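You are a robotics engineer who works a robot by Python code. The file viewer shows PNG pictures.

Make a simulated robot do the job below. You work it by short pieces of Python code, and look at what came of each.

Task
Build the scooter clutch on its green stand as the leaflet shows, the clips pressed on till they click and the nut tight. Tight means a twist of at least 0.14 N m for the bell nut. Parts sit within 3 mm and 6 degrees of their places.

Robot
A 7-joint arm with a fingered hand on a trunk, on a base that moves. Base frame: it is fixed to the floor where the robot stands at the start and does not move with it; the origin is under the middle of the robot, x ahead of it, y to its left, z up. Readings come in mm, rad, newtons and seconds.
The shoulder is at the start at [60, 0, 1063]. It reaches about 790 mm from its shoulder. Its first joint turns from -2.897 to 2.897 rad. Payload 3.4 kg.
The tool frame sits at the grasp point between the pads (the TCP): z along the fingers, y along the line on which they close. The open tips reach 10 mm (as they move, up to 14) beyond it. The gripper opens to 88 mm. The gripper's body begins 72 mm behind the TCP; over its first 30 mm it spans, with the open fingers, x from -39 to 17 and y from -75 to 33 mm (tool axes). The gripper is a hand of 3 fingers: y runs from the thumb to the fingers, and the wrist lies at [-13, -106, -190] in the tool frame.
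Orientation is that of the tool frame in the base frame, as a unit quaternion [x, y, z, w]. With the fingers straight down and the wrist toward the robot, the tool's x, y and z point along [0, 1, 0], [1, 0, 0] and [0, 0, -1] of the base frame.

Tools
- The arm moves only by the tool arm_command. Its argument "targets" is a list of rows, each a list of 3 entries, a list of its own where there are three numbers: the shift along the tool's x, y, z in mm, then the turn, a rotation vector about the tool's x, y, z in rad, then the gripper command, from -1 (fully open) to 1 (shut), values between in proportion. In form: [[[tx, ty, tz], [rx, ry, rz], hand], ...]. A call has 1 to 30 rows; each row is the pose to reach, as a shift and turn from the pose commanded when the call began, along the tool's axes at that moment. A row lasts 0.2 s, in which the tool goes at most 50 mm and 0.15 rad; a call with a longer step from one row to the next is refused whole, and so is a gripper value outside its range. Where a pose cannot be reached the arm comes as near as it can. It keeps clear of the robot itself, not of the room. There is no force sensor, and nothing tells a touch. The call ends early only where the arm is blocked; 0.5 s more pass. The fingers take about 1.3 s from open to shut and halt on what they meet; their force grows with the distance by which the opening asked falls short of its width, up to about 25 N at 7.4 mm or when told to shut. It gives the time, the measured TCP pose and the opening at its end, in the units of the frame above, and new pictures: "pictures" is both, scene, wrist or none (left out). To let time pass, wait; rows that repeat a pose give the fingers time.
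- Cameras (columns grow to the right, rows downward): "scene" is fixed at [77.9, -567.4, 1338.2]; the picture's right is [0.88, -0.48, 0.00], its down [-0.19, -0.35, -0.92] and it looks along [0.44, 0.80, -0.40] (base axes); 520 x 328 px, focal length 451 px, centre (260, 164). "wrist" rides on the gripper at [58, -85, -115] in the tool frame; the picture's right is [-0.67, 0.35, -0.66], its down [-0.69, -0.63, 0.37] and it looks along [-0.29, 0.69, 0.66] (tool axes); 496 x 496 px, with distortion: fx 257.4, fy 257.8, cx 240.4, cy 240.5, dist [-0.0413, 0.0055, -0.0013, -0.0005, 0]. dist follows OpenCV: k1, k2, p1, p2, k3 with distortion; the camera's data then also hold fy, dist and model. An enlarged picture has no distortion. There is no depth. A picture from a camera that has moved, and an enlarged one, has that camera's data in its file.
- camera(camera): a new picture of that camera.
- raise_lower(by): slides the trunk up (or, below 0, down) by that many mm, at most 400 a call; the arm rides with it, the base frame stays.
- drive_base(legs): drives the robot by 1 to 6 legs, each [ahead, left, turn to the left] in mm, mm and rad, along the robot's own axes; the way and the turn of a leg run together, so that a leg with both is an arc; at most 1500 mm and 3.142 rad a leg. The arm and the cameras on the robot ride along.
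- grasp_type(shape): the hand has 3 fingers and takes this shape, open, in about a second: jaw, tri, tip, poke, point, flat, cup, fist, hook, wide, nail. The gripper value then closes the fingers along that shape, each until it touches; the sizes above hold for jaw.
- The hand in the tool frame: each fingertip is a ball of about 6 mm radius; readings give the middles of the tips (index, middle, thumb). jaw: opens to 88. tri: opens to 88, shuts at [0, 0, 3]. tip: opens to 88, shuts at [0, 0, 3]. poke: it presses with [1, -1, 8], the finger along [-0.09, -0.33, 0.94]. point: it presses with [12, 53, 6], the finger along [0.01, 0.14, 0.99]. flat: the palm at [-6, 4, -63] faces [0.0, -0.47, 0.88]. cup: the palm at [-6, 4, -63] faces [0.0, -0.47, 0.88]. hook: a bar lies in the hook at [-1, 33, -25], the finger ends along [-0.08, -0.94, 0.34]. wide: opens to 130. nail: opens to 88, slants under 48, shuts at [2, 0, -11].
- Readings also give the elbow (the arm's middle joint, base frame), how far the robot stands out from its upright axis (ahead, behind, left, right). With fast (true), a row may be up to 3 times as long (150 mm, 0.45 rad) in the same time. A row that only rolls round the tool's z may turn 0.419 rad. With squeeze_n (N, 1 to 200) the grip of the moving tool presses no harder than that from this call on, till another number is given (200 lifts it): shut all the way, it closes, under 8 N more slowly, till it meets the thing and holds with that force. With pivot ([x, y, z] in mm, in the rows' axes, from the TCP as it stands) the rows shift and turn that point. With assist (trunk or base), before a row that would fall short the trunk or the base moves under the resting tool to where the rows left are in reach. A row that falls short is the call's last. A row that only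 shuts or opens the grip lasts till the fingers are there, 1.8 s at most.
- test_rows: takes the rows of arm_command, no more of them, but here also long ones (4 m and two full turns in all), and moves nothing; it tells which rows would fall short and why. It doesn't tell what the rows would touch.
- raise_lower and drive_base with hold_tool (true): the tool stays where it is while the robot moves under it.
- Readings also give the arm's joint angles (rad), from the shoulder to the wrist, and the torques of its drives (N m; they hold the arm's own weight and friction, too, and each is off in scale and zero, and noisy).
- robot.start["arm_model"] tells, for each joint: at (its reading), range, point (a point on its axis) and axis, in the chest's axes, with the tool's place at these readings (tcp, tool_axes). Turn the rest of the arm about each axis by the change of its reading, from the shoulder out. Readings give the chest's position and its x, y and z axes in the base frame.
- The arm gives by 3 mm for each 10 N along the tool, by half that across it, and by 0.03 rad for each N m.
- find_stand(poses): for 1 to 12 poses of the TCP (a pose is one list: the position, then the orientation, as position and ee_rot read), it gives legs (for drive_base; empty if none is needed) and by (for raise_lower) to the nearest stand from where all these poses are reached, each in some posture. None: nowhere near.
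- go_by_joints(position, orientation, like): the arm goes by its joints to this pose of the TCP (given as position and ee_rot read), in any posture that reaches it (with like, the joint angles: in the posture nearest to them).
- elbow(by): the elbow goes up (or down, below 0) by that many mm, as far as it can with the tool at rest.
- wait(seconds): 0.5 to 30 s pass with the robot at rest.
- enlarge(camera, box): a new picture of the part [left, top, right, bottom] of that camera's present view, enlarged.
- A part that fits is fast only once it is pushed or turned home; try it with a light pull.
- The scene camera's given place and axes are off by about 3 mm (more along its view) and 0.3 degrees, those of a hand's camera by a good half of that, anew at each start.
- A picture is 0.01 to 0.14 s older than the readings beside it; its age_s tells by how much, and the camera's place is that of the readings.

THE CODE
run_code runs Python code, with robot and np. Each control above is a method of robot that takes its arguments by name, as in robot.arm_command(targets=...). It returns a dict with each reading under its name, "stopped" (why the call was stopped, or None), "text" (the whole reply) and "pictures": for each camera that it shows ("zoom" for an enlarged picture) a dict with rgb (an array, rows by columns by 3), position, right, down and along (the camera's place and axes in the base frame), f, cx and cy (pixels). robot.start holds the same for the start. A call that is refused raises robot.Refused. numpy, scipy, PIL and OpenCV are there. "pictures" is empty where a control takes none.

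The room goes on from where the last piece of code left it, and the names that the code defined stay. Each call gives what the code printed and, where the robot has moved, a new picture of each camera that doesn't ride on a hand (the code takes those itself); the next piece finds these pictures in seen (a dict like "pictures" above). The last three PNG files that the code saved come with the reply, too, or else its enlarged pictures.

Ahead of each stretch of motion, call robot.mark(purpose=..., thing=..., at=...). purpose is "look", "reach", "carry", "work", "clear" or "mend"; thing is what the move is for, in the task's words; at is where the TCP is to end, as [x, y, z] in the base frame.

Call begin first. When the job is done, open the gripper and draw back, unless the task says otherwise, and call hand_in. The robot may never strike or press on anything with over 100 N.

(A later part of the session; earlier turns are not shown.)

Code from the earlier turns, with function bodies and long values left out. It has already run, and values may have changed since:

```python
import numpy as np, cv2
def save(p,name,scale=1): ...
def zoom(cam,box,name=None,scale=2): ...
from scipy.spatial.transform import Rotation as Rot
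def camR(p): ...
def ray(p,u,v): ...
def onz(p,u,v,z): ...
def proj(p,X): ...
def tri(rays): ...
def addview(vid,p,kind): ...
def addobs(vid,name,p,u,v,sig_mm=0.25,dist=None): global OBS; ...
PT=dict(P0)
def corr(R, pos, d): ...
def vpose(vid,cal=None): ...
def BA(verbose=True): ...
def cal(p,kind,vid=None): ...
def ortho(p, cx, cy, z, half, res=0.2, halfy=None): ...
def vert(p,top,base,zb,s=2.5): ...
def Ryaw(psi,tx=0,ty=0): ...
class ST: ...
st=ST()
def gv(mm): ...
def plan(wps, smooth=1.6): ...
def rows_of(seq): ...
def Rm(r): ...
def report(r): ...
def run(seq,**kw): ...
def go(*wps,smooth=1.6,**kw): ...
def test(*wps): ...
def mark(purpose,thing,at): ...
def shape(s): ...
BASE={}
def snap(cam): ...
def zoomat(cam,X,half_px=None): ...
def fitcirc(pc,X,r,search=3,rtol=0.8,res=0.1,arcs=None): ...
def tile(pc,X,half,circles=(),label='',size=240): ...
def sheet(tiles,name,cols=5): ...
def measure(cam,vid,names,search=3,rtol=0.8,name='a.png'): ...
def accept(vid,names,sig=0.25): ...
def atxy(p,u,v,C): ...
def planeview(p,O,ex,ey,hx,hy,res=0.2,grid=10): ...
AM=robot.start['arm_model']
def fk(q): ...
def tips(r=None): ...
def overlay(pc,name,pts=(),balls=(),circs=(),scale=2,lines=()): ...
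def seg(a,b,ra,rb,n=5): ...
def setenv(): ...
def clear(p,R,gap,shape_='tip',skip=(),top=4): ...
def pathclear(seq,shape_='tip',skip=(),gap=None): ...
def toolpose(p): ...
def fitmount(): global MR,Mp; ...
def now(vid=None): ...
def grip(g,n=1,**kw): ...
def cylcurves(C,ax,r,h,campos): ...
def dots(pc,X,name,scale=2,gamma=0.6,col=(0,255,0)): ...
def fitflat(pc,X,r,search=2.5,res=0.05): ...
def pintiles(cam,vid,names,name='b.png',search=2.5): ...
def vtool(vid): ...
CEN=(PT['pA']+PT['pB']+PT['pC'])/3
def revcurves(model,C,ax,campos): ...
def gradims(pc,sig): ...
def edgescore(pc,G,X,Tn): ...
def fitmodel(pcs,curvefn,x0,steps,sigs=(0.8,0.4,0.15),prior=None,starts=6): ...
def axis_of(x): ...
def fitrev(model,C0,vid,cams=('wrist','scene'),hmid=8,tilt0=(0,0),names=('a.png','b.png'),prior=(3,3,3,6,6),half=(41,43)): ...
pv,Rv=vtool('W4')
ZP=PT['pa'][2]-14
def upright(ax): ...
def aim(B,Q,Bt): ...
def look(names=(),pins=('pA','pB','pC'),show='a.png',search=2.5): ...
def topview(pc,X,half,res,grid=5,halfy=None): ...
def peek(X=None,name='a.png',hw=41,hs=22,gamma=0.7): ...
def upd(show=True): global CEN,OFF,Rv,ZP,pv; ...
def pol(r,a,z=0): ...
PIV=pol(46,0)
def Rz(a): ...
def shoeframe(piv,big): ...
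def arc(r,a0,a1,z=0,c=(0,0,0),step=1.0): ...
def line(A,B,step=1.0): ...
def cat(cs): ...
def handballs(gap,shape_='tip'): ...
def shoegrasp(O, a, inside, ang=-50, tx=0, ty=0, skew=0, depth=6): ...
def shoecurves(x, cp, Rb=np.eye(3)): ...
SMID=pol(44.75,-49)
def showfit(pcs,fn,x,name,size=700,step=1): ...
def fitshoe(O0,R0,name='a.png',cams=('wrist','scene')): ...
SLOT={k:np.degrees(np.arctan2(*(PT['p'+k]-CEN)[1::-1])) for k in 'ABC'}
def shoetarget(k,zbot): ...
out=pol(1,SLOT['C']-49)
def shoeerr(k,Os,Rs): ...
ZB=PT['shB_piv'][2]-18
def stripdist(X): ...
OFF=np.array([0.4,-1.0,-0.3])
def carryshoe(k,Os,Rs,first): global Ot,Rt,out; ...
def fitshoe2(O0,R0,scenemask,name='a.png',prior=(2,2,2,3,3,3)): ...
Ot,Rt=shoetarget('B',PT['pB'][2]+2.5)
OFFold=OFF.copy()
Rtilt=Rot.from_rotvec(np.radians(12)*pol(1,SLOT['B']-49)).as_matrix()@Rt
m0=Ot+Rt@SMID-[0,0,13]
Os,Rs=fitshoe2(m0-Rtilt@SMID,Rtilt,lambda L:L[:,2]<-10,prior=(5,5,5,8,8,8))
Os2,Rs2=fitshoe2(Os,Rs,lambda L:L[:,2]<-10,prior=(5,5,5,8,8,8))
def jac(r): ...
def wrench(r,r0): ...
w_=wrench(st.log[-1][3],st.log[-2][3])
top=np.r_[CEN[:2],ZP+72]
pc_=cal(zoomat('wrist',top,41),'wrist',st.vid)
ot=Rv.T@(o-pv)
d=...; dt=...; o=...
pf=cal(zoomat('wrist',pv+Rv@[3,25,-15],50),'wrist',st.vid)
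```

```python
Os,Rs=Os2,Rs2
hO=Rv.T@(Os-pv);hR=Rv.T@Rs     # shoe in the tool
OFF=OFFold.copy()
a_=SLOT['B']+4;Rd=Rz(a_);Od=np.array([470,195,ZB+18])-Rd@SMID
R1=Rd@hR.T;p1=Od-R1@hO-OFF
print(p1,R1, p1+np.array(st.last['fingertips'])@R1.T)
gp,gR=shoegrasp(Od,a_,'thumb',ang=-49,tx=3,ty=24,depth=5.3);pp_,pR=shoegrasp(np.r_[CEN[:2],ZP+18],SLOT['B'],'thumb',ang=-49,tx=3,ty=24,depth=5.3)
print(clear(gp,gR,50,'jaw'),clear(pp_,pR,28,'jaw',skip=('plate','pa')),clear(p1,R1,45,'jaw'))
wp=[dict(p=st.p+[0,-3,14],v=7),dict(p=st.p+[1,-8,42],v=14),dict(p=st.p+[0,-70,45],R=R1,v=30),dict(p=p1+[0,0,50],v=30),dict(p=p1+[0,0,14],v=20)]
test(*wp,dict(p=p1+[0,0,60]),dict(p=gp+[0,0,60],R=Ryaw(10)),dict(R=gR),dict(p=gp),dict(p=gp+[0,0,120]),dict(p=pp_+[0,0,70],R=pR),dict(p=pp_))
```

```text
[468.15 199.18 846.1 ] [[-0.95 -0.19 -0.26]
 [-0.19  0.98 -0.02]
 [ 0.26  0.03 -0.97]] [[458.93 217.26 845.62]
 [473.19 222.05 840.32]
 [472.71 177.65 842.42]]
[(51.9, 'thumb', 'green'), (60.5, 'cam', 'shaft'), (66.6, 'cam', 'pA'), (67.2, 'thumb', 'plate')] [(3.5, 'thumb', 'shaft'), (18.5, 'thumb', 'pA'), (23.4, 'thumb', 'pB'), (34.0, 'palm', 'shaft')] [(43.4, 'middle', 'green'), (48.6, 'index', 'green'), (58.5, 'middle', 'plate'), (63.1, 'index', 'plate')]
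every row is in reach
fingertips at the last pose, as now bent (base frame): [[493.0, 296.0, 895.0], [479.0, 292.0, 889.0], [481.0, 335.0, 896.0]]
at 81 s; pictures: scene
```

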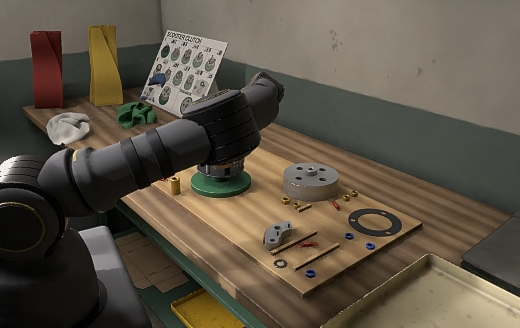

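```python
mark('mend','shoe',p1)
r=go(*wp)
look(['sleeve'],['pA','pB','pC','pc'],show='b.png')
save(BASE['wrist'],'c.png',2)
Os,Rs=fitshoe(Od+[0,0,14],Rd)
```

```text
t 84.4 pos [467.8, 198.6, 859.9] err [-0.35 -0.58 -0.2 ] rot err mrad [-0.38 -2.77  2.12] gap 27.1 stopped None
  tips [[5.1, 19.5, 2.4], [-10.3, 21.1, 2.2], [-1.1, -22.1, 2.9]] q [0.463, 1.4, 1.285, 1.276, -0.583, 1.246, -1.127] tq [0.25, -12.24, 6.95, -1.71, 0.82, -0.02, 0.09]
W20 {'pA': [0.1, 1.3], 'pB': [0.8, 1.4], 'pC': [-2.5, 2.2], 'pc': [-0.0, 1.6], 'sleeve': [-0.8, 1.6]}
shoe shift [ 0.48  1.21 -2.19] turn [-1.15  8.92 -0.11] score 0.227 tilt [8.88 1.14]
at 84 s; pictures: scene, b.png, c.png, a.png
```

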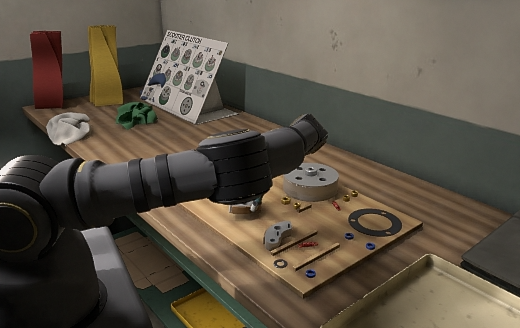

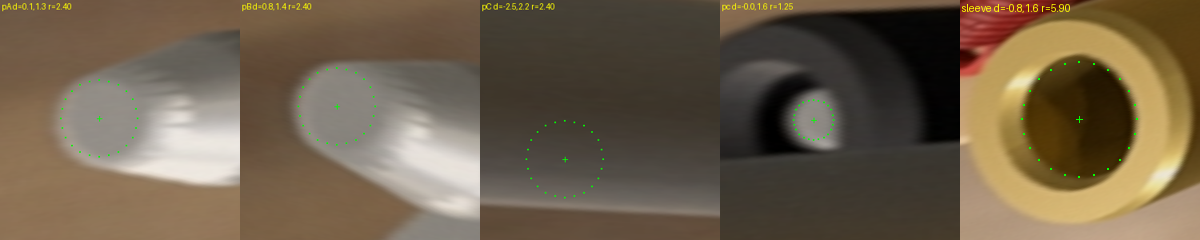

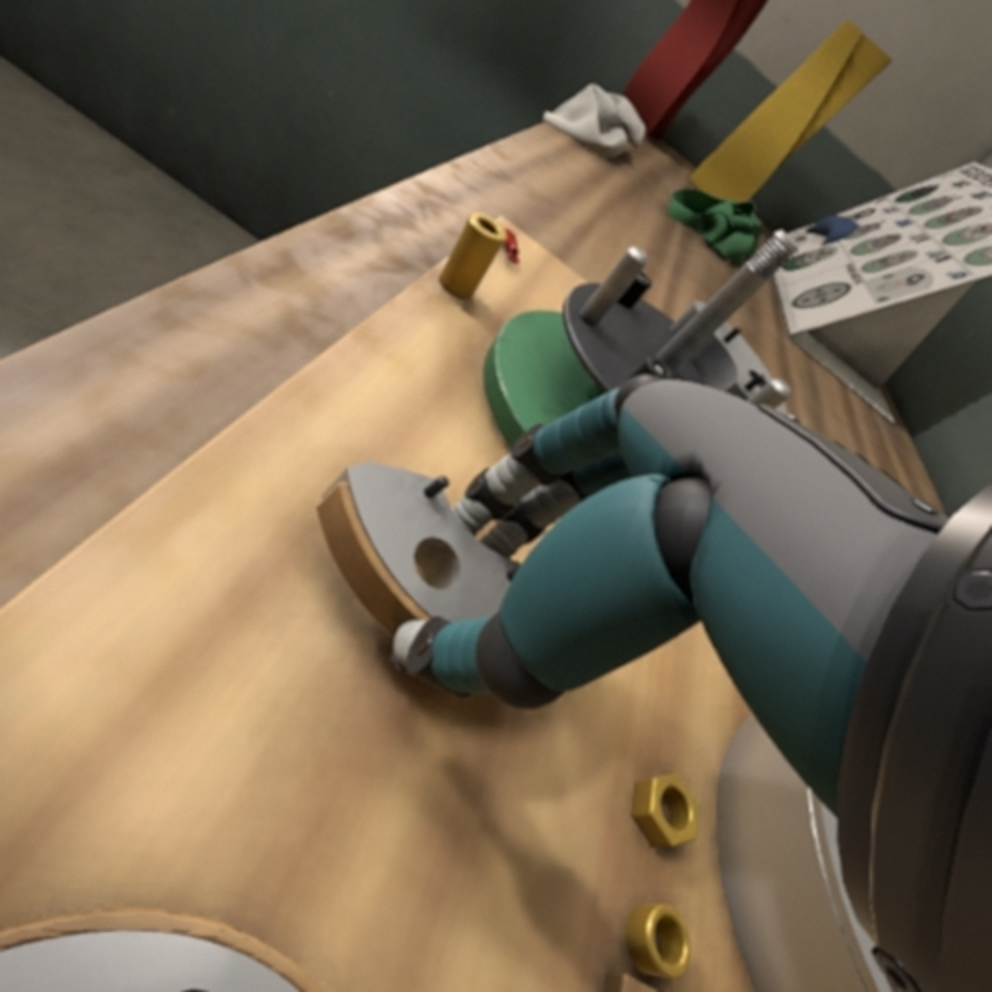

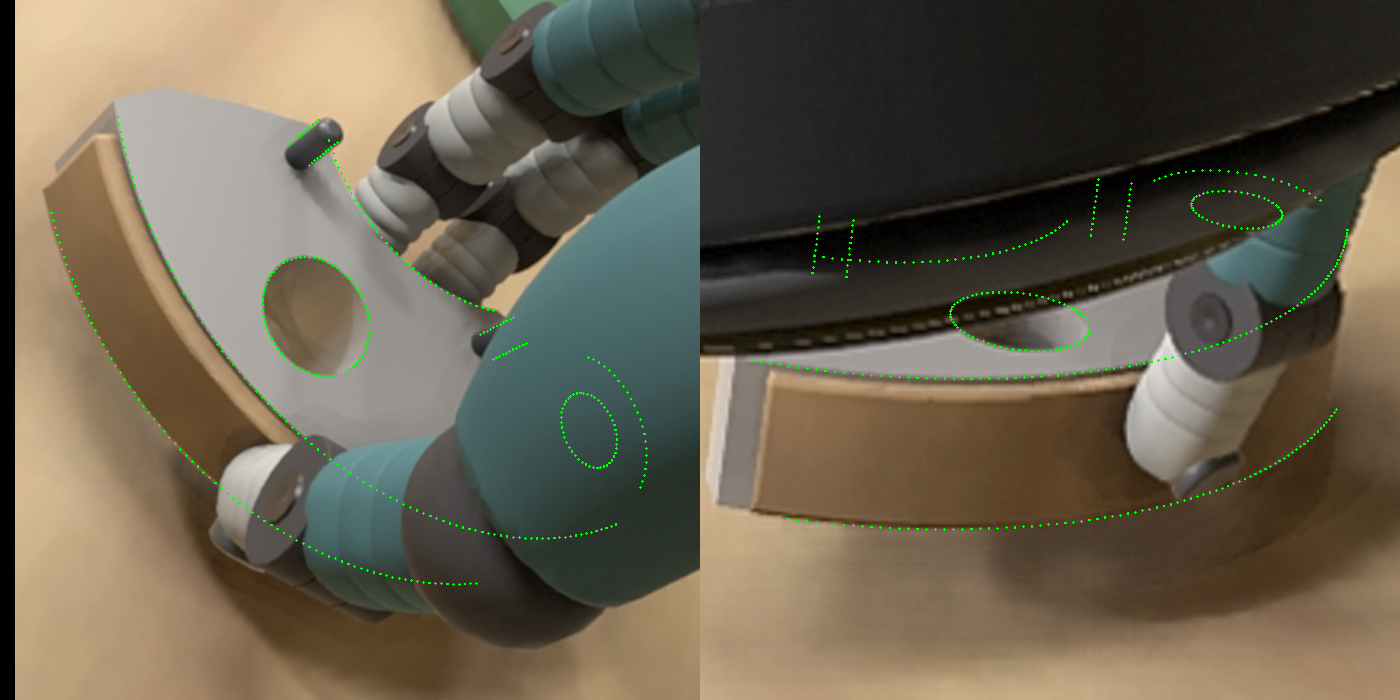

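```python
accept(st.vid,['pA','pB','pc'],0.15);BA(False);upd();ZB=PT['shB_piv'][2]-18
Os,Rs=fitshoe(Os,Rs)
Q=upright(Rs[:,2]);m=Os+Rs@SMID
p1,R1=aim(m,Q,np.r_[m[:2],ZB+18+0.2]);Rd=Q@Rs;Od=np.r_[m[:2],ZB+18]-Rd@SMID;a_=np.degrees(np.arctan2(Rd[1,0],Rd[0,0]))
r=go(dict(p=p1+[0,0,7],R=R1,n=2),dict(p=p1,v=4),smooth=1)
grip(gv(50))
gp,gR=shoegrasp(Od,a_,'thumb',ang=-49,tx=3,ty=24,depth=5.3)
wp=[dict(p=st.p+[0,0,35],v=20),dict(p=gp-OFF+[0,-10,75],R=Ryaw(10,0,10)),dict(p=gp-OFF+[0,0,55],R=gR),dict(p=gp-OFF+[0,0,30],v=20)]
s=plan(wp);pc_=pathclear(s,'jaw');print(pc_,len(s));assert pc_[0][0]>8
r=run(s)
look(['shA_big','shA_piv','washer','clip1','nut','sp1'],[],show='b.png')
save(BASE['wrist'],'c.png',2)
Os,Rs=fitshoe(Od,Rd)
```

```text
OFF [-0.51 -1.54 -0.46] rot [-3.48 -0.05  1.76] CEN [478.   359.44 918.61]
shoe shift [-0.01  0.03 -0.16] turn [0.13 0.83 0.56] score 0.233 tilt [9.7 1.1]
t 85.9 pos [467.8, 198.8, 849.1] err [-0.61 -0.41  0.82] rot err mrad [-1.14 -0.57  2.09] gap 27.1 stopped None
  tips [[5.1, 19.5, 2.4], [-10.3, 21.1, 2.2], [-1.1, -22.1, 2.9]] q [0.56, 1.356, 1.281, 1.477, -0.658, 1.04, -1.154] tq [-0.37, -10.97, 6.97, -1.81, 0.67, -0.12, 0.07]
t 87.2 pos [467.4, 198.9, 849.0] err [-1.01 -0.31  0.72] rot err mrad [-1.14 -0.57  2.09] gap 49.2 stopped None
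  tips [[5.5, 31.1, 3.6], [-9.3, 30.9, 2.8], [-0.2, -32.2, 1.4]] q [0.56, 1.356, 1.279, 1.477, -0.658, 1.04, -1.154] tq [0.14, -10.97, 6.03, -1.42, 0.39, -0.1, 0.06]
[(44.2, 'middle', 'green', 0), (51.7, 'middle', 'green', 1), (58.0, 'middle', 'green', 2)] 28
t 94.0 pos [470.5, 195.8, 878.3] err [-0.21 -1.75  0.2 ] rot err mrad [-5.81  2.87  2.07] gap 49.2 stopped None
  tips [[5.5, 31.1, 3.6], [-9.3, 30.9, 2.8], [-0.2, -32.2, 1.4]] q [-1.368, 0.761, -0.784, 1.822, -0.3, 0.745, 2.459] tq [0.38, -9.87, -3.12, -3.71, -0.35, 0.06, 0.02]
W21 {'shA_big': [1.2, 1.5], 'shA_piv': [-2.6, 0.0], 'washer': [0.8, -0.6], 'clip1': [-0.8, -1.4], 'nut': [-0.4, -0.6], 'sp1': [-0.4, -0.6]}
shoe shift [-0.97 -0.23 -0.16] turn [ 0.95  1.3  -0.12] score 0.236 tilt [ 1.3  -0.95]
at 94 s; pictures: scene, b.png, c.png, a.png
```

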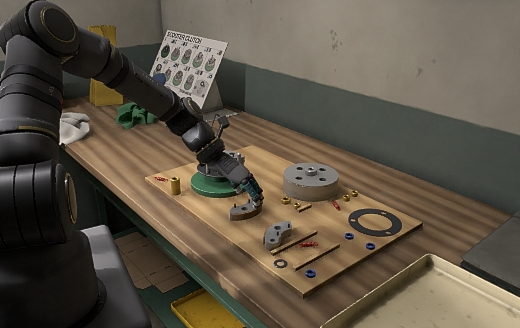

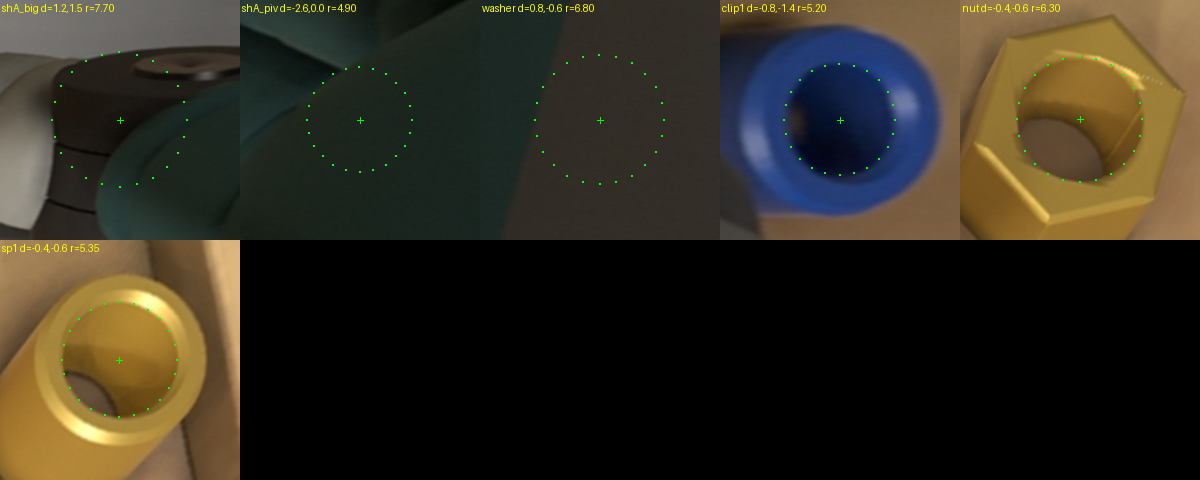

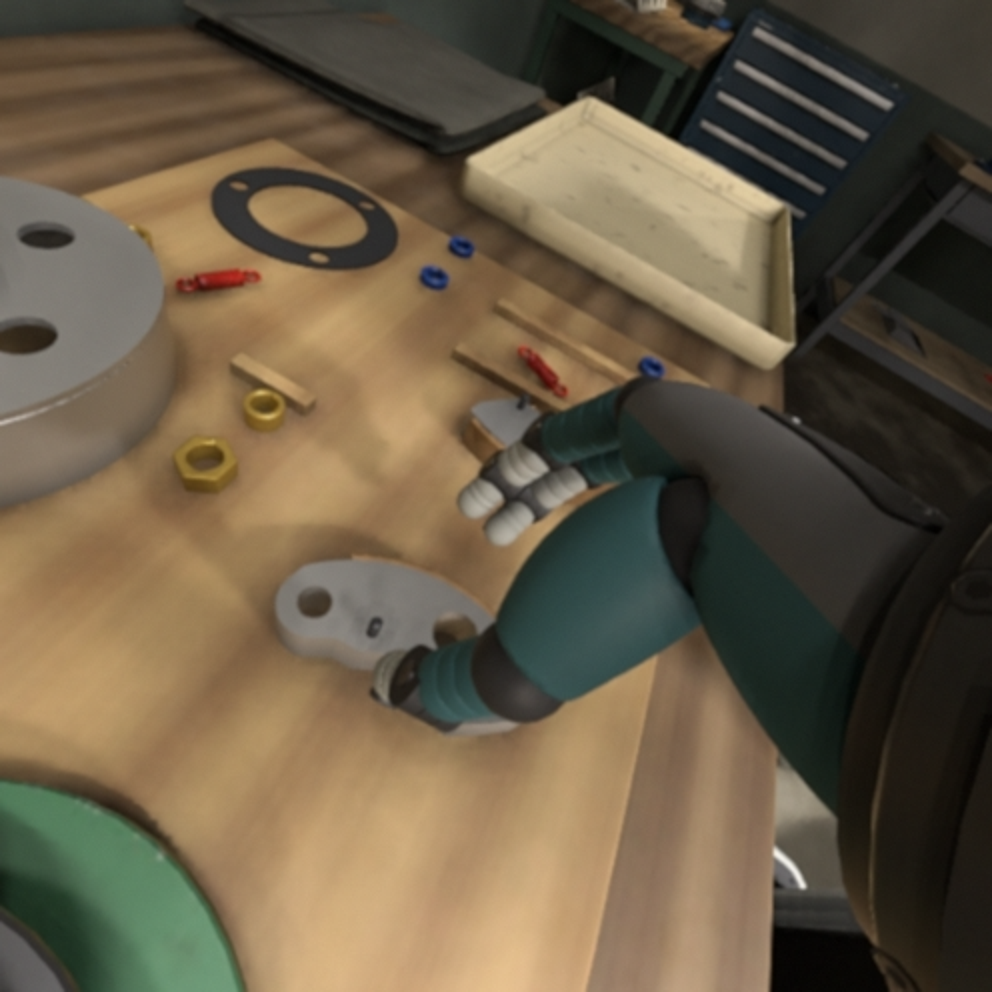

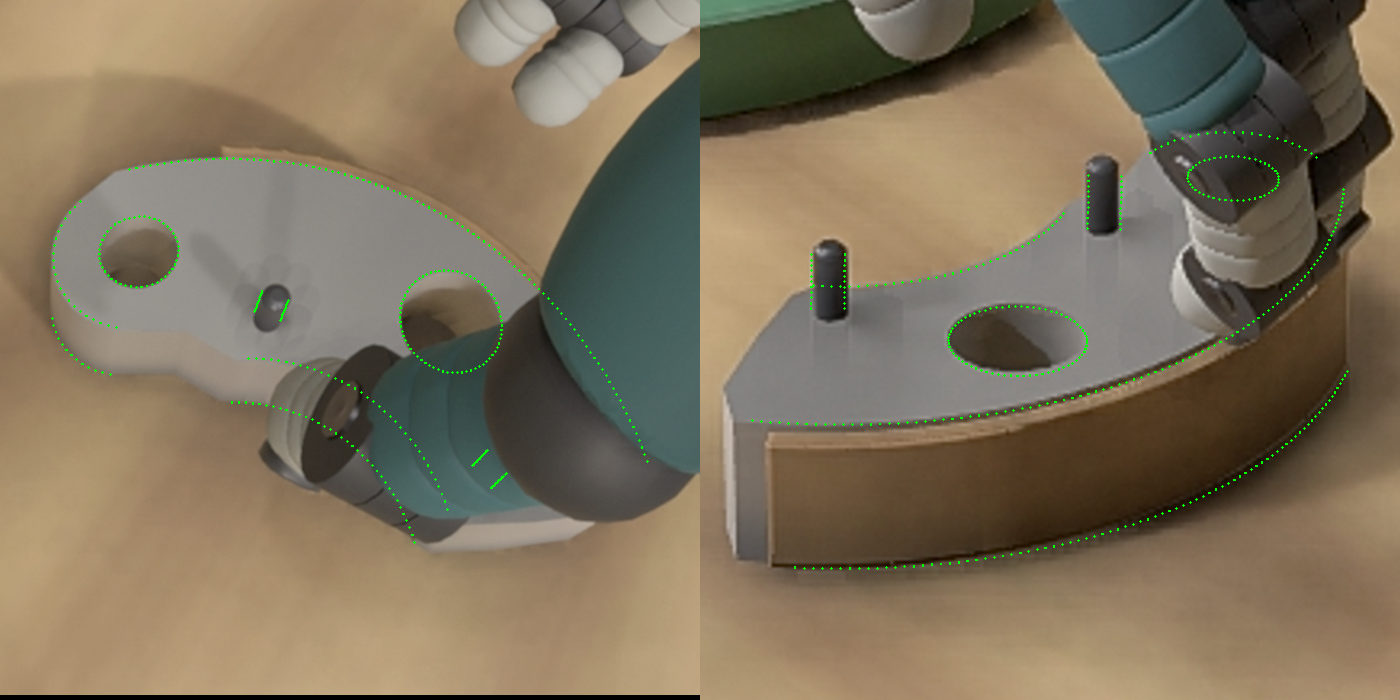

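```python
accept(st.vid,['nut','sp1','clip1'],0.15)
measure('wrist',st.vid,['ringh1','ringh2','ringh3','clip2','clip3','bellh4','bellh3'],search=2.5,rtol=0.2,name='c.png');accept(st.vid,['ringh1','ringh2','ringh3','clip2','clip3','bellh4','bellh3'],0.2)
BA(False);upd();ZB=PT['shA_piv'][2]-18
def flatfit(O,R):
    O,R=fitshoe(O,R);m=O+R@SMID;a=np.degrees(np.arctan2(R[1,0],R[0,0]));R=Rz(a);return np.r_[m[:2],ZB+18]-R@SMID,R,a
O,R,a=flatfit(Od,Rd)
gp,gR=shoegrasp(O,a,'thumb',ang=-49,tx=3,ty=24,depth=5.3)
go(dict(p=gp-OFF+[0,0,15],R=gR,v=12),dict(p=gp-OFF,v=8))
r=grip(1,squeeze_n=20);assert 20<r['finger_gap']<32
r=carryshoe('B',O,R,lambda p1,R1:[dict(p=st.p+[0,15,80],v=28),dict(p=p1+45*out+[0,0,22],R=R1)])
look([],['pA','pC','pc','pb'],show='b.png')
Os,Rs=fitshoe(Ot,Rt);shoeerr('B',Os,Rs)
```

```text
OFF [-0.21 -1.87 -0.73] rot [-4.38  1.46  0.44] CEN [477.94 359.47 918.4 ]
shoe shift [-0.56  0.18 -0.58] turn [ 0.69  1.04 -0.32] score 0.239 tilt [ 1.04 -0.69]
t 95.3 pos [470.9, 196.2, 847.9] err [ 1.05 -1.86 -0.3 ] rot err mrad [-0.79 -2.16 -3.88] gap 49.2 stopped None
  tips [[5.5, 31.1, 3.6], [-9.3, 30.9, 2.8], [-0.2, -32.2, 1.4]] q [-1.347, 0.843, -0.754, 1.812, -0.272, 0.691, 2.499] tq [0.52, -9.42, -3.08, -3.36, -0.26, 0.02, 0.02]
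t 96.7 pos [471.1, 196.6, 847.6] err [ 1.25 -1.46 -0.6 ] rot err mrad [ 0.75 -2.05 -1.52] gap 28.8 stopped None
  tips [[4.6, 18.2, 2.9], [-9.0, 19.7, 3.3], [-0.6, -20.8, 2.3]] q [-1.347, 0.845, -0.752, 1.81, -0.272, 0.693, 2.499] tq [0.0, -9.56, -3.55, -3.52, -0.32, 0.2, 0.1]
[(1.9, 'thumb', 'shaft', 11), (3.7, 'thumb', 'shaft', 10), (9.6, 'thumb', 'shaft', 9)]
Traceback (most recent call last):
  File "code55", line 10, in <module>
    r=carryshoe('B',O,R,lambda p1,R1:[dict(p=st.p+[0,15,80],v=28),dict(p=p1+45*out+[0,0,22],R=R1)])
  File "code45", line 5, in carryshoe
    s=plan(wp);pc_=pathclear(s,'jaw',gap=28);print(pc_);assert pc_[0][0]>2
                                                               ^^^^^^^^^^^
AssertionError
at 97 s; pictures: scene, c.png, a.png
```

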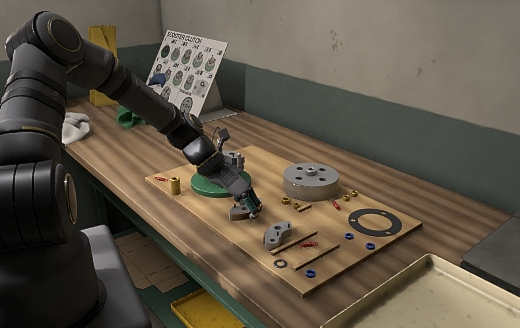

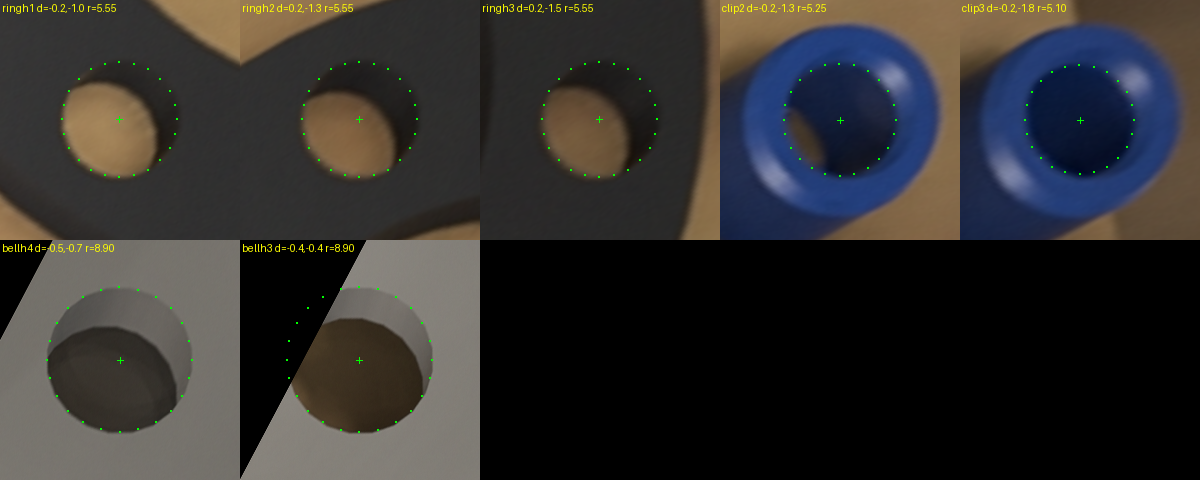

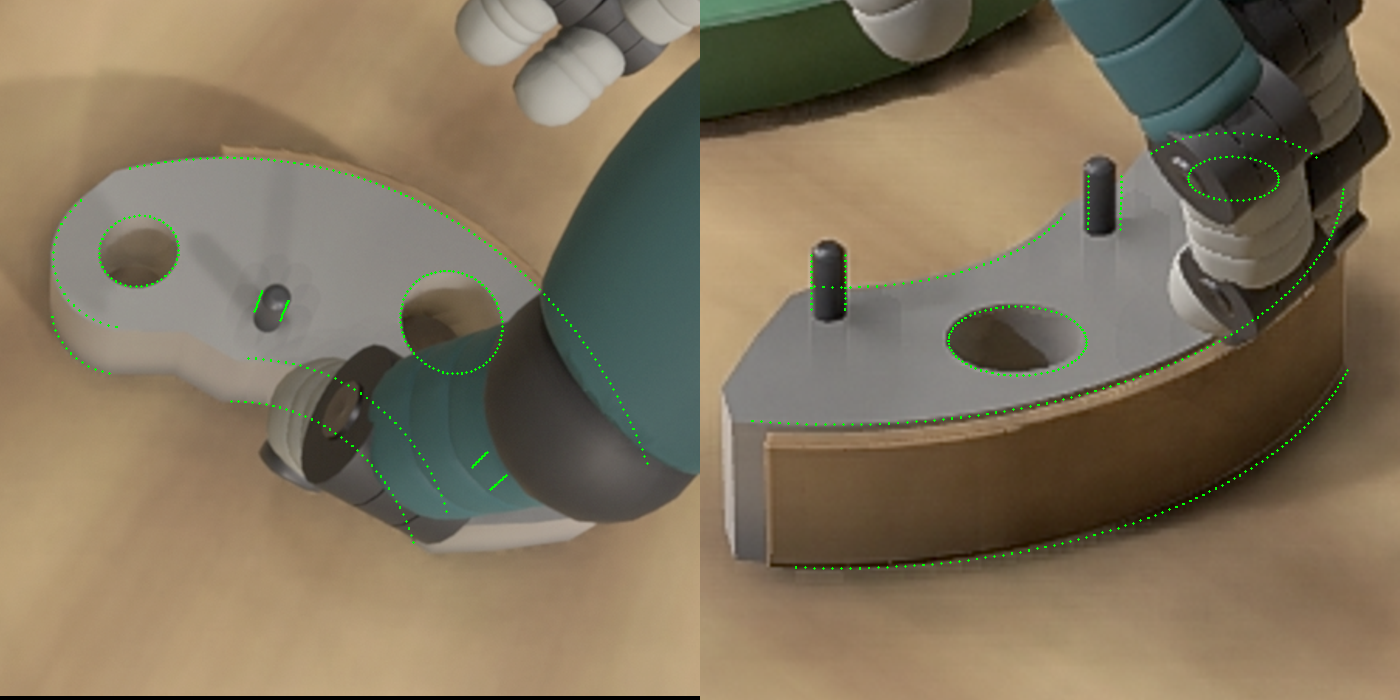

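```python
def pathclear(seq,shape_='tip',skip=(),gap=None):
    return sorted([clear(p+OFF,R,gap or 44*(1-g),shape_,skip,1)[0]+(i,) for i,(p,R,g) in enumerate(seq)])[:3]
r=carryshoe('B',O,R,lambda p1,R1:[dict(p=st.p+[0,15,80],v=28),dict(p=p1+45*out+[0,0,22],R=R1)])
look([],['pA','pC','pc','pb'],show='b.png')
save(BASE['wrist'],'c.png',2)
Os,Rs=fitshoe(Ot,Rt);shoeerr('B',Os,Rs)
```

```text
[(3.6, 'thumb', 'shaft', 11), (5.1, 'thumb', 'shaft', 10), (10.9, 'thumb', 'shaft', 9)]
t 99.6 pos [484.3, 315.9, 938.5] err [ 0.05 -0.9  -1.45] rot err mrad [-7.33 -1.63  1.56] gap 26.1 stopped None
  tips [[4.6, 18.2, 2.9], [-9.0, 19.7, 3.3], [-0.6, -20.8, 2.3]] q [-1.288, 0.944, -0.7, 1.178, -0.164, 1.257, 2.428] tq [-0.44, -13.68, -3.91, -4.8, -0.83, 0.07, 0.17]
W22 {'pA': [-0.4, -0.0], 'pC': [-0.7, -0.3], 'pc': [-0.5, -0.1], 'pb': [-0.9, -0.2]}
shoe shift [-1.38 -0.07 -0.06] turn [0.45 0.35 0.18] score 0.259 tilt [ 0.35 -0.45]
pivot bottom - pin top [-1.64  0.19  4.9 ]  big hole bottom - short pin [-1.63  0.15 26.71]
at 100 s; pictures: scene, b.png, c.png, a.png
```

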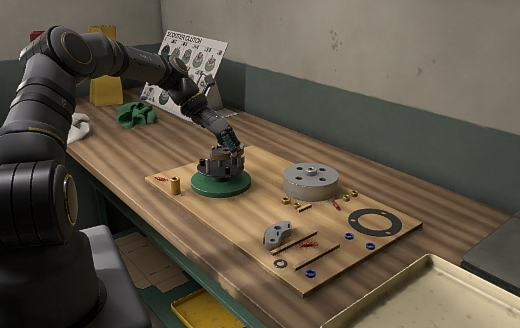

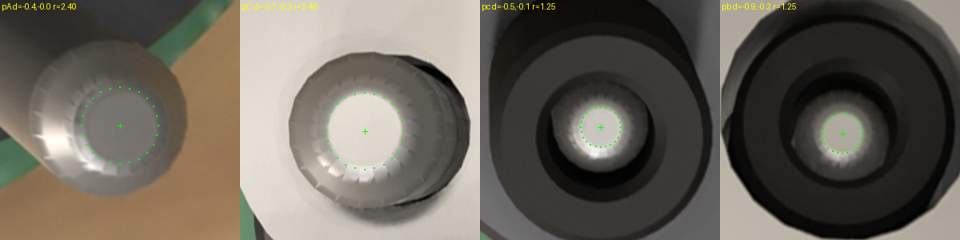

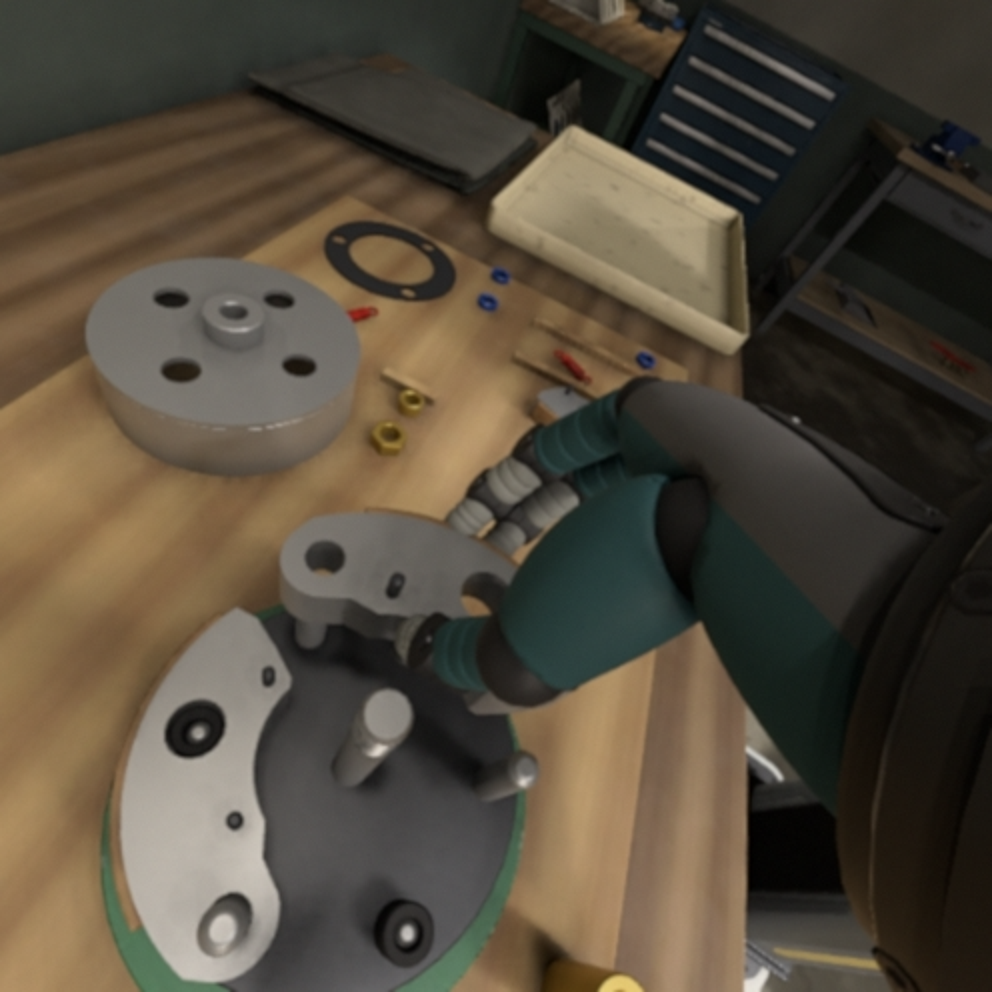

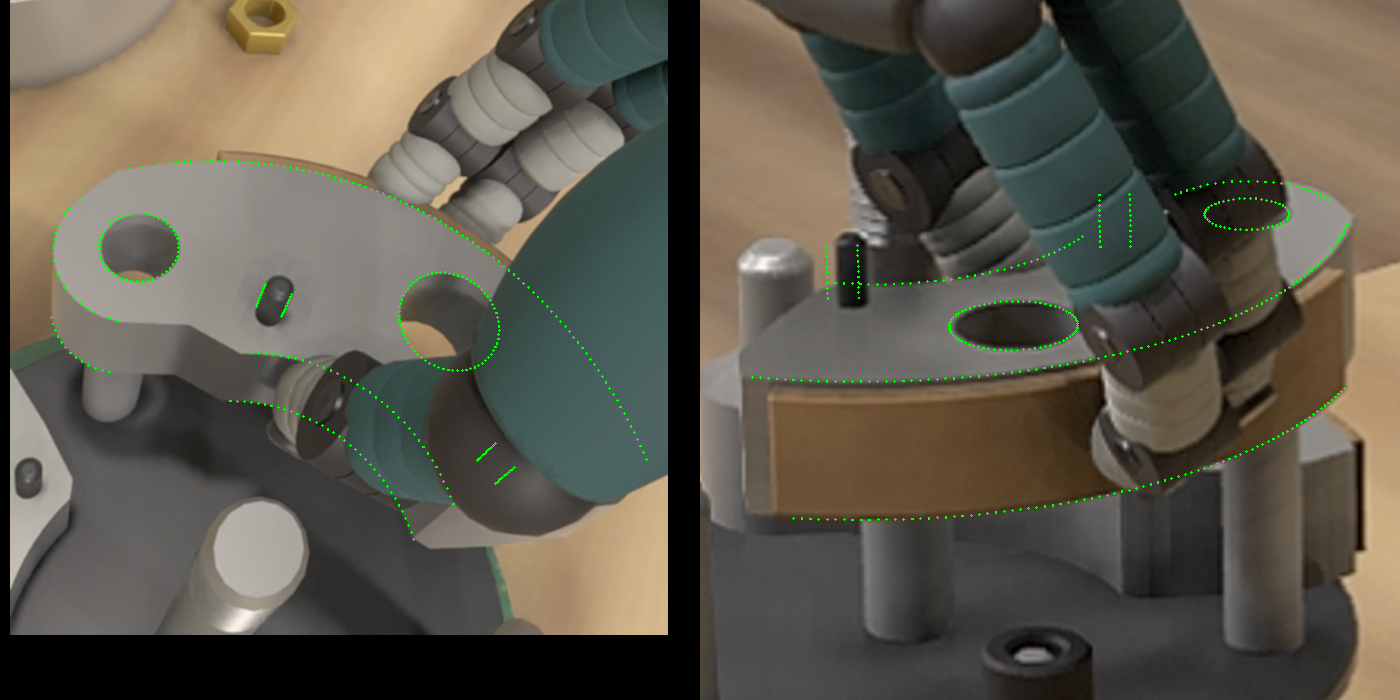

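```python
accept(st.vid,['pA','pC','pc','pb'],0.1);BA(False);upd()
Os,Rs=fitshoe(Os,Rs);shoeerr('B',Os,Rs)
SLOT={k:np.degrees(np.arctan2(*(PT['p'+k]-CEN)[1::-1])) for k in 'ABC'}
Ot,Rt=shoetarget('B',PT['pB'][2]+2.5);p1,R1=aim(Os,Rt@Rs.T,Ot);print(p1-st.p)
r=go(dict(p=p1,R=R1,n=1),dict(p=p1-[0,0,10.5],v=4),smooth=1)
look([],['pA','pC','pc','pb'],show=None);accept(st.vid,['pA','pC','pc','pb'],0.1);BA(False);upd()
Os,Rs=fitshoe(Ot-[0,0,10.5],Rt,name='b.png');shoeerr('B',Os,Rs)
```

```text
OFF [ 0.1  -2.09 -0.2 ] rot [-4.39 -2.05  0.8 ] CEN [477.83 359.46 918.2 ]
shoe shift [ 0.57 -0.01 -0.08] turn [-0.2  -0.28  0.11] score 0.269 tilt [ 0.07 -0.25]
pivot bottom - pin top [-0.92  0.16  5.12]  big hole bottom - short pin [-0.88  0.04 26.79]
[ 0.76  0.07 -2.58]
t 101.0 pos [485.8, 314.9, 926.2] err [ 0.78 -1.97 -0.67] rot err mrad [ 1.27 -0.02  4.04] gap 25.9 stopped None
  tips [[4.6, 18.2, 2.9], [-9.0, 19.7, 3.3], [1.0, -21.2, 1.8]] q [-1.285, 0.969, -0.693, 1.18, -0.159, 1.236, 2.442] tq [0.57, -13.67, -3.87, -5.2, -0.83, -0.05, 0.13]
W23 {'pA': [0.9, 0.7], 'pC': [0.9, 0.6], 'pc': [0.9, 0.7], 'pb': [0.8, 0.7]}
OFF [ 0.17 -1.76 -0.13] rot [-2.02  0.04  4.35] CEN [477.93 359.49 918.36]
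shoe shift [0.37 0.33 0.41] turn [ 0.9   0.02 -0.79] score 0.257 tilt [ 0.01 -0.9 ]
pivot bottom - pin top [ 0.46  0.18 -7.46]  big hole bottom - short pin [ 0.17  0.79 13.95]
at 101 s; pictures: scene, a.png, b.png
```

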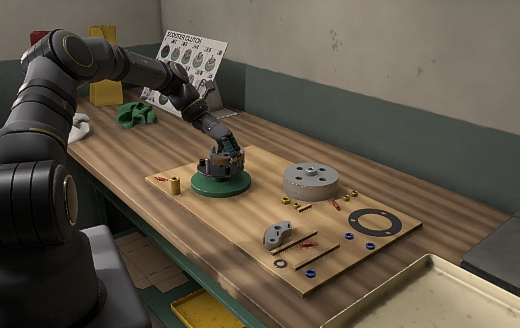

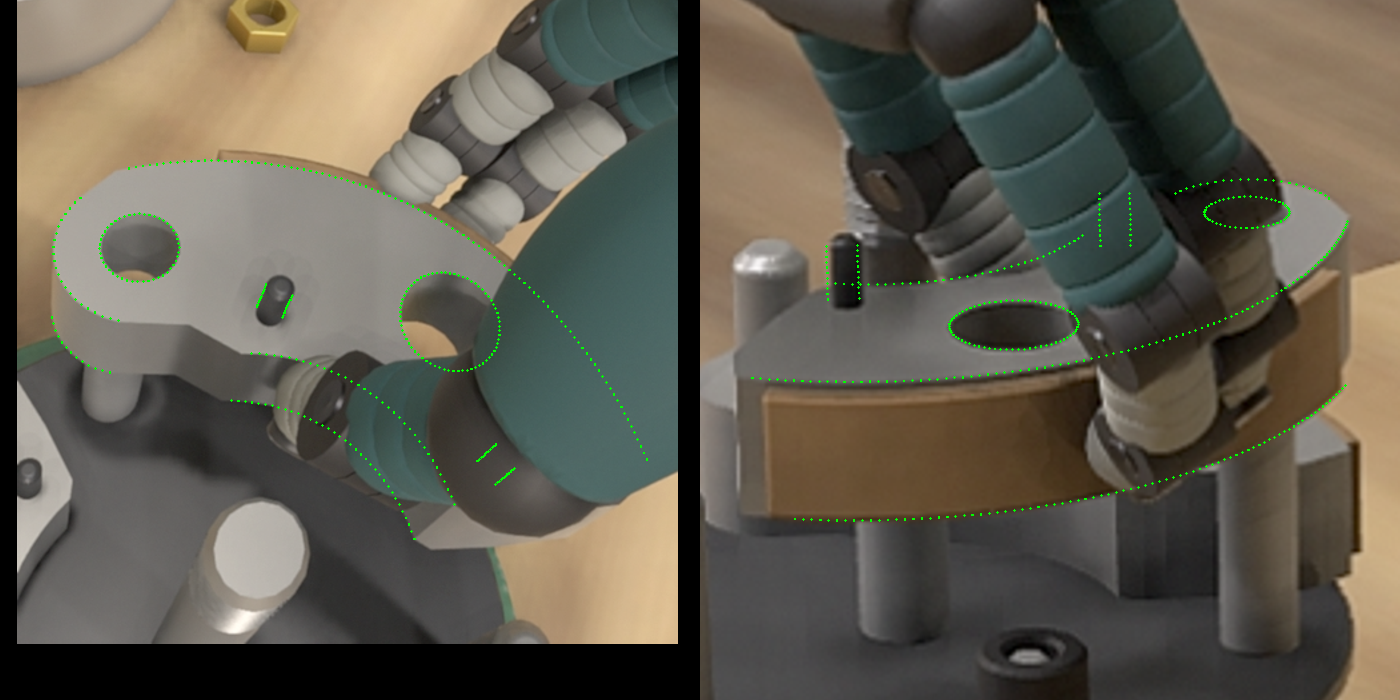

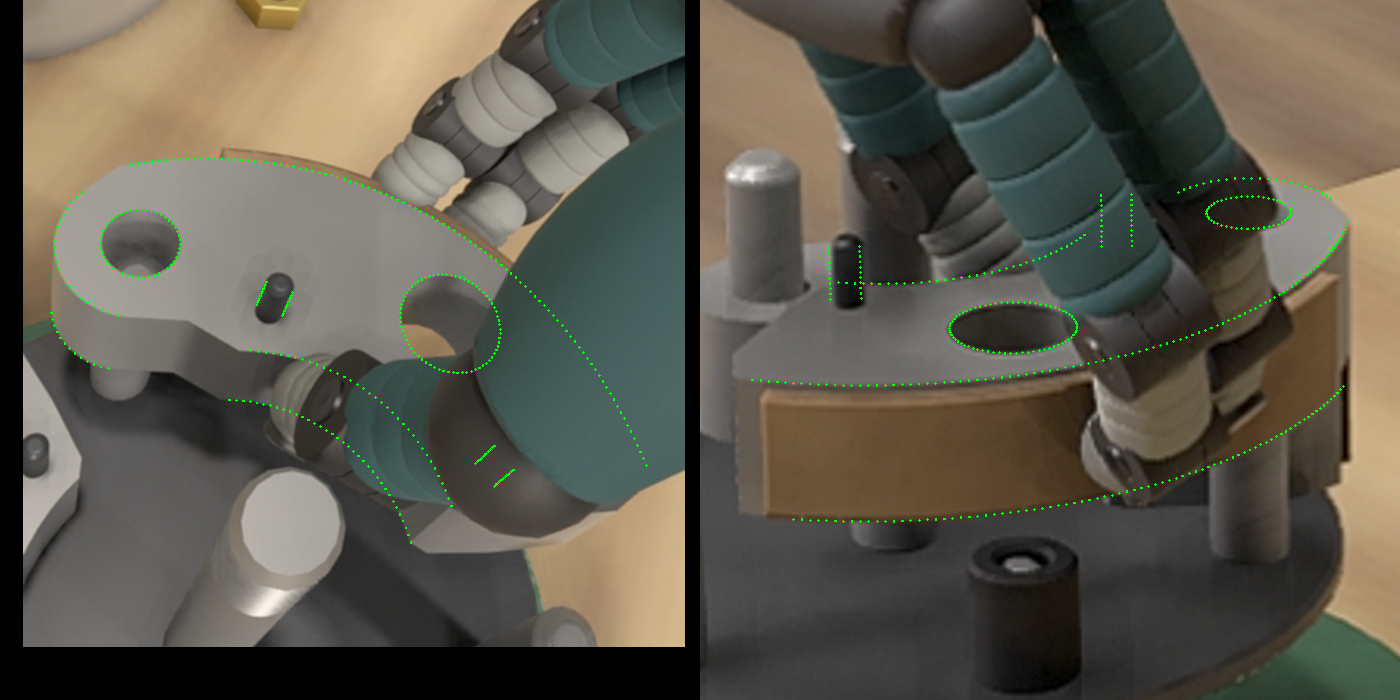

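```python
Ot,Rt=shoetarget('B',ZP+19);p1,R1=aim(Os,Rt@Rs.T,Ot);print(p1-st.p)
r=go(dict(p=p1,R=R1,v=5),dict(p=p1-[0,0,6],v=4),dict(p=p1-[0,0,18.9],v=6),smooth=1)
look([],['pA','pC','pc','pb'],show=None);accept(st.vid,['pA','pC','pc','pb'],0.1);BA(False);upd()
Ot,Rt=shoetarget('B',ZP);Os,Rs=fitshoe(Ot,Rt,name='b.png');shoeerr('B',Os,Rs)
```

```text
[-0.29 -0.32 -9.98]
t 102.8 pos [486.6, 315.9, 898.9] err [ 1.87 -0.66  0.91] rot err mrad [ 0.56 -3.17  0.96] gap 25.7 stopped None
  tips [[4.6, 18.2, 2.9], [-9.0, 19.7, 3.3], [0.6, -21.5, 1.8]] q [-1.281, 1.025, -0.682, 1.187, -0.157, 1.192, 2.468] tq [-0.33, -13.83, -3.63, -4.18, -0.64, 0.14, 0.11]
W24 {'pA': [0.4, -0.1], 'pC': [0.1, -0.6], 'pc': [0.1, -0.5], 'pb': [0.1, -0.4]}
OFF [ 0.85 -1.84  0.28] rot [ 1.12 -3.38  0.77] CEN [477.92 359.45 918.34]
shoe shift [ 0.75 -0.17  0.32] turn [ 0.17 -0.17  0.68] score 0.255 tilt [-0.17 -0.17]
pivot bottom - pin top [  0.5    0.32 -36.22]  big hole bottom - short pin [  0.72  -0.15 -14.71]
at 103 s; pictures: scene, b.png
```

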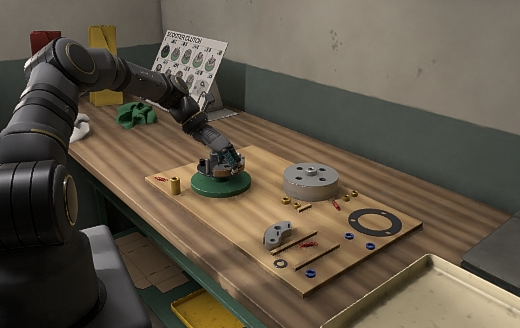

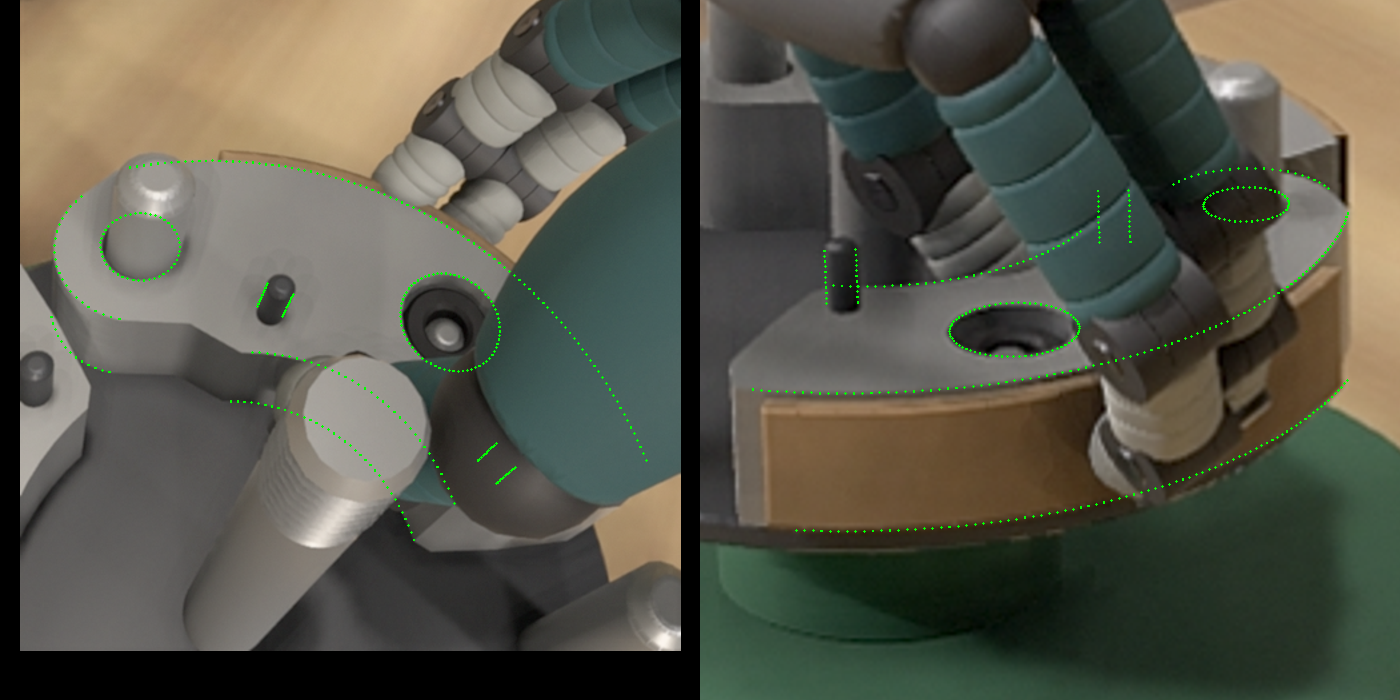

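```python
mark('clear','shoe',st.p+[-10,-10,60])
grip(gv(39))
OFF=np.array([0.4,-1.3,-0.3])
O,R,a=shoeframe(PT['shA_piv'],PT['shA_big']);gp,gR=shoegrasp(O,a,'thumb',ang=-49,tx=3,ty=-24,depth=6.3)
T=gp+np.array([[6,30,3.5],[-10,30,4],[0.5,-30,2.6]])@gR.T;print(a-49,gp,T,[stripdist(t) for t in T])
pp_,pR=shoegrasp(np.r_[CEN[:2],ZP+18],SLOT['A'],'thumb',ang=-49,tx=3,ty=-24,depth=6.3);print(clear(pp_,pR,28,'jaw',skip=('plate','pc')))
lean=pol(1,SLOT['B']-49-90)
wp=[dict(p=st.p+[0,0,14]+1.5*lean,v=10),dict(p=st.p+[0,0,48]+12*lean+10*out,v=22),dict(p=[472,240,975],R=Ryaw(-40,0,12),g=gv(46)),dict(p=[476,150,945],R=Ryaw(45,0,-5)),dict(p=gp-OFF+[0,5,65],R=gR),dict(p=gp-OFF+[0,0,30],v=25)]
s=plan(wp);print(len(s),pathclear(s,'jaw',skip=('pa',)));test(*wp,dict(p=gp));test(*wp,dict(p=gp+[0,0,120]),dict(p=pp_+[-40,0,70],R=pR),dict(p=pp_))
```

```text
t 104.2 pos [483.6, 315.6, 897.1] err [-1.13 -0.96 -0.89] rot err mrad [ 0.56 -3.17  0.96] gap 38.8 stopped None
  tips [[5.1, 25.7, 2.5], [-9.5, 24.4, 4.2], [0.0, -27.2, 3.1]] q [-1.283, 1.025, -0.681, 1.189, -0.157, 1.192, 2.47] tq [0.02, -12.68, -3.22, -4.06, -0.47, 0.07, 0.05]
118.96493944059281 [474.02  90.08 845.61] [[456.36 114.28 838.45]
 [469.25 121.58 844.5 ]
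 [488.83  63.89 844.56]] [np.float64(59.6), np.float64(64.5), np.float64(5.1)]
[(4.3, 'thumb', 'shaft'), (13.7, 'thumb', 'pA'), (30.7, 'palm', 'shaft'), (30.8, 'flange', 'shaft')]
33 [(-0.6, 'thumb', 'shaft', 0), (0.7, 'thumb', 'shaft', 1), (6.5, 'thumb', 'shaft', 2)]
every row is in reach
fingertips at the last pose, as now bent (base frame): [[459.0, 110.0, 839.0], [471.0, 116.0, 844.0], [488.0, 66.0, 844.0]]
every row is in reach
fingertips at the last pose, as now bent (base frame): [[411.0, 380.0, 889.0], [416.0, 392.0, 894.0], [461.0, 364.0, 894.0]]
at 104 s; pictures: scene
```

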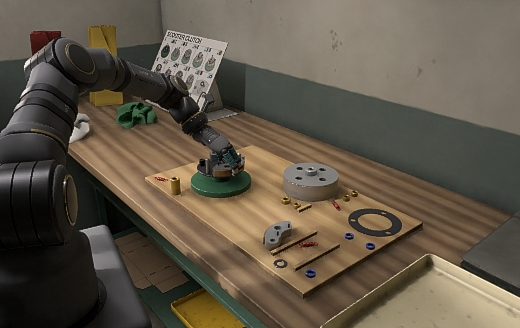

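```python
gp,gR=shoegrasp(O,a,'thumb',ang=-49,tx=3,ty=-24,depth=5.6)
wp[0]=dict(p=st.p+[0,0,14]+2*lean+0.7*out,v=10)
mark('reach','shoe',gp)
r=go(*wp)
look(['shA_piv','shA_big','washer','clip1','nut','sp1'],[],show='b.png')
save(BASE['wrist'],'c.png',2);print(r['elbow'])
```

```text
t 111.2 pos [474.5, 99.0, 913.6] err [ 0.7  -1.52  0.08] rot err mrad [-0.04  0.46  3.27] gap 45.3 stopped None
  tips [[4.4, 29.5, 3.2], [-9.8, 28.8, 3.5], [-0.3, -28.5, 3.6]] q [0.789, 0.653, 0.902, 1.862, 0.307, 0.798, -2.339] tq [-0.28, -8.19, 3.23, -3.48, 0.35, 0.02, 0.1]
t 112.3 pos [473.2, 91.0, 876.1] err [-0.42 -0.38  0.19] rot err mrad [-5.95  0.18 -0.38] gap 45.3 stopped None
  tips [[4.4, 29.5, 3.2], [-9.8, 28.8, 3.5], [-0.3, -28.5, 3.6]] q [0.757, 0.764, 0.852, 1.836, 0.222, 0.78, -2.438] tq [-0.29, -8.68, 3.34, -3.63, 0.25, 0.01, 0.07]
W25 {'shA_piv': [-0.3, 0.6], 'shA_big': [-0.2, 0.7], 'washer': [-0.2, 0.3], 'nut': [1.0, -1.7], 'sp1': [0.5, 0.1]}
[220.2, -116.4, 1233.5]
at 112 s; pictures: scene, b.png, c.png
```

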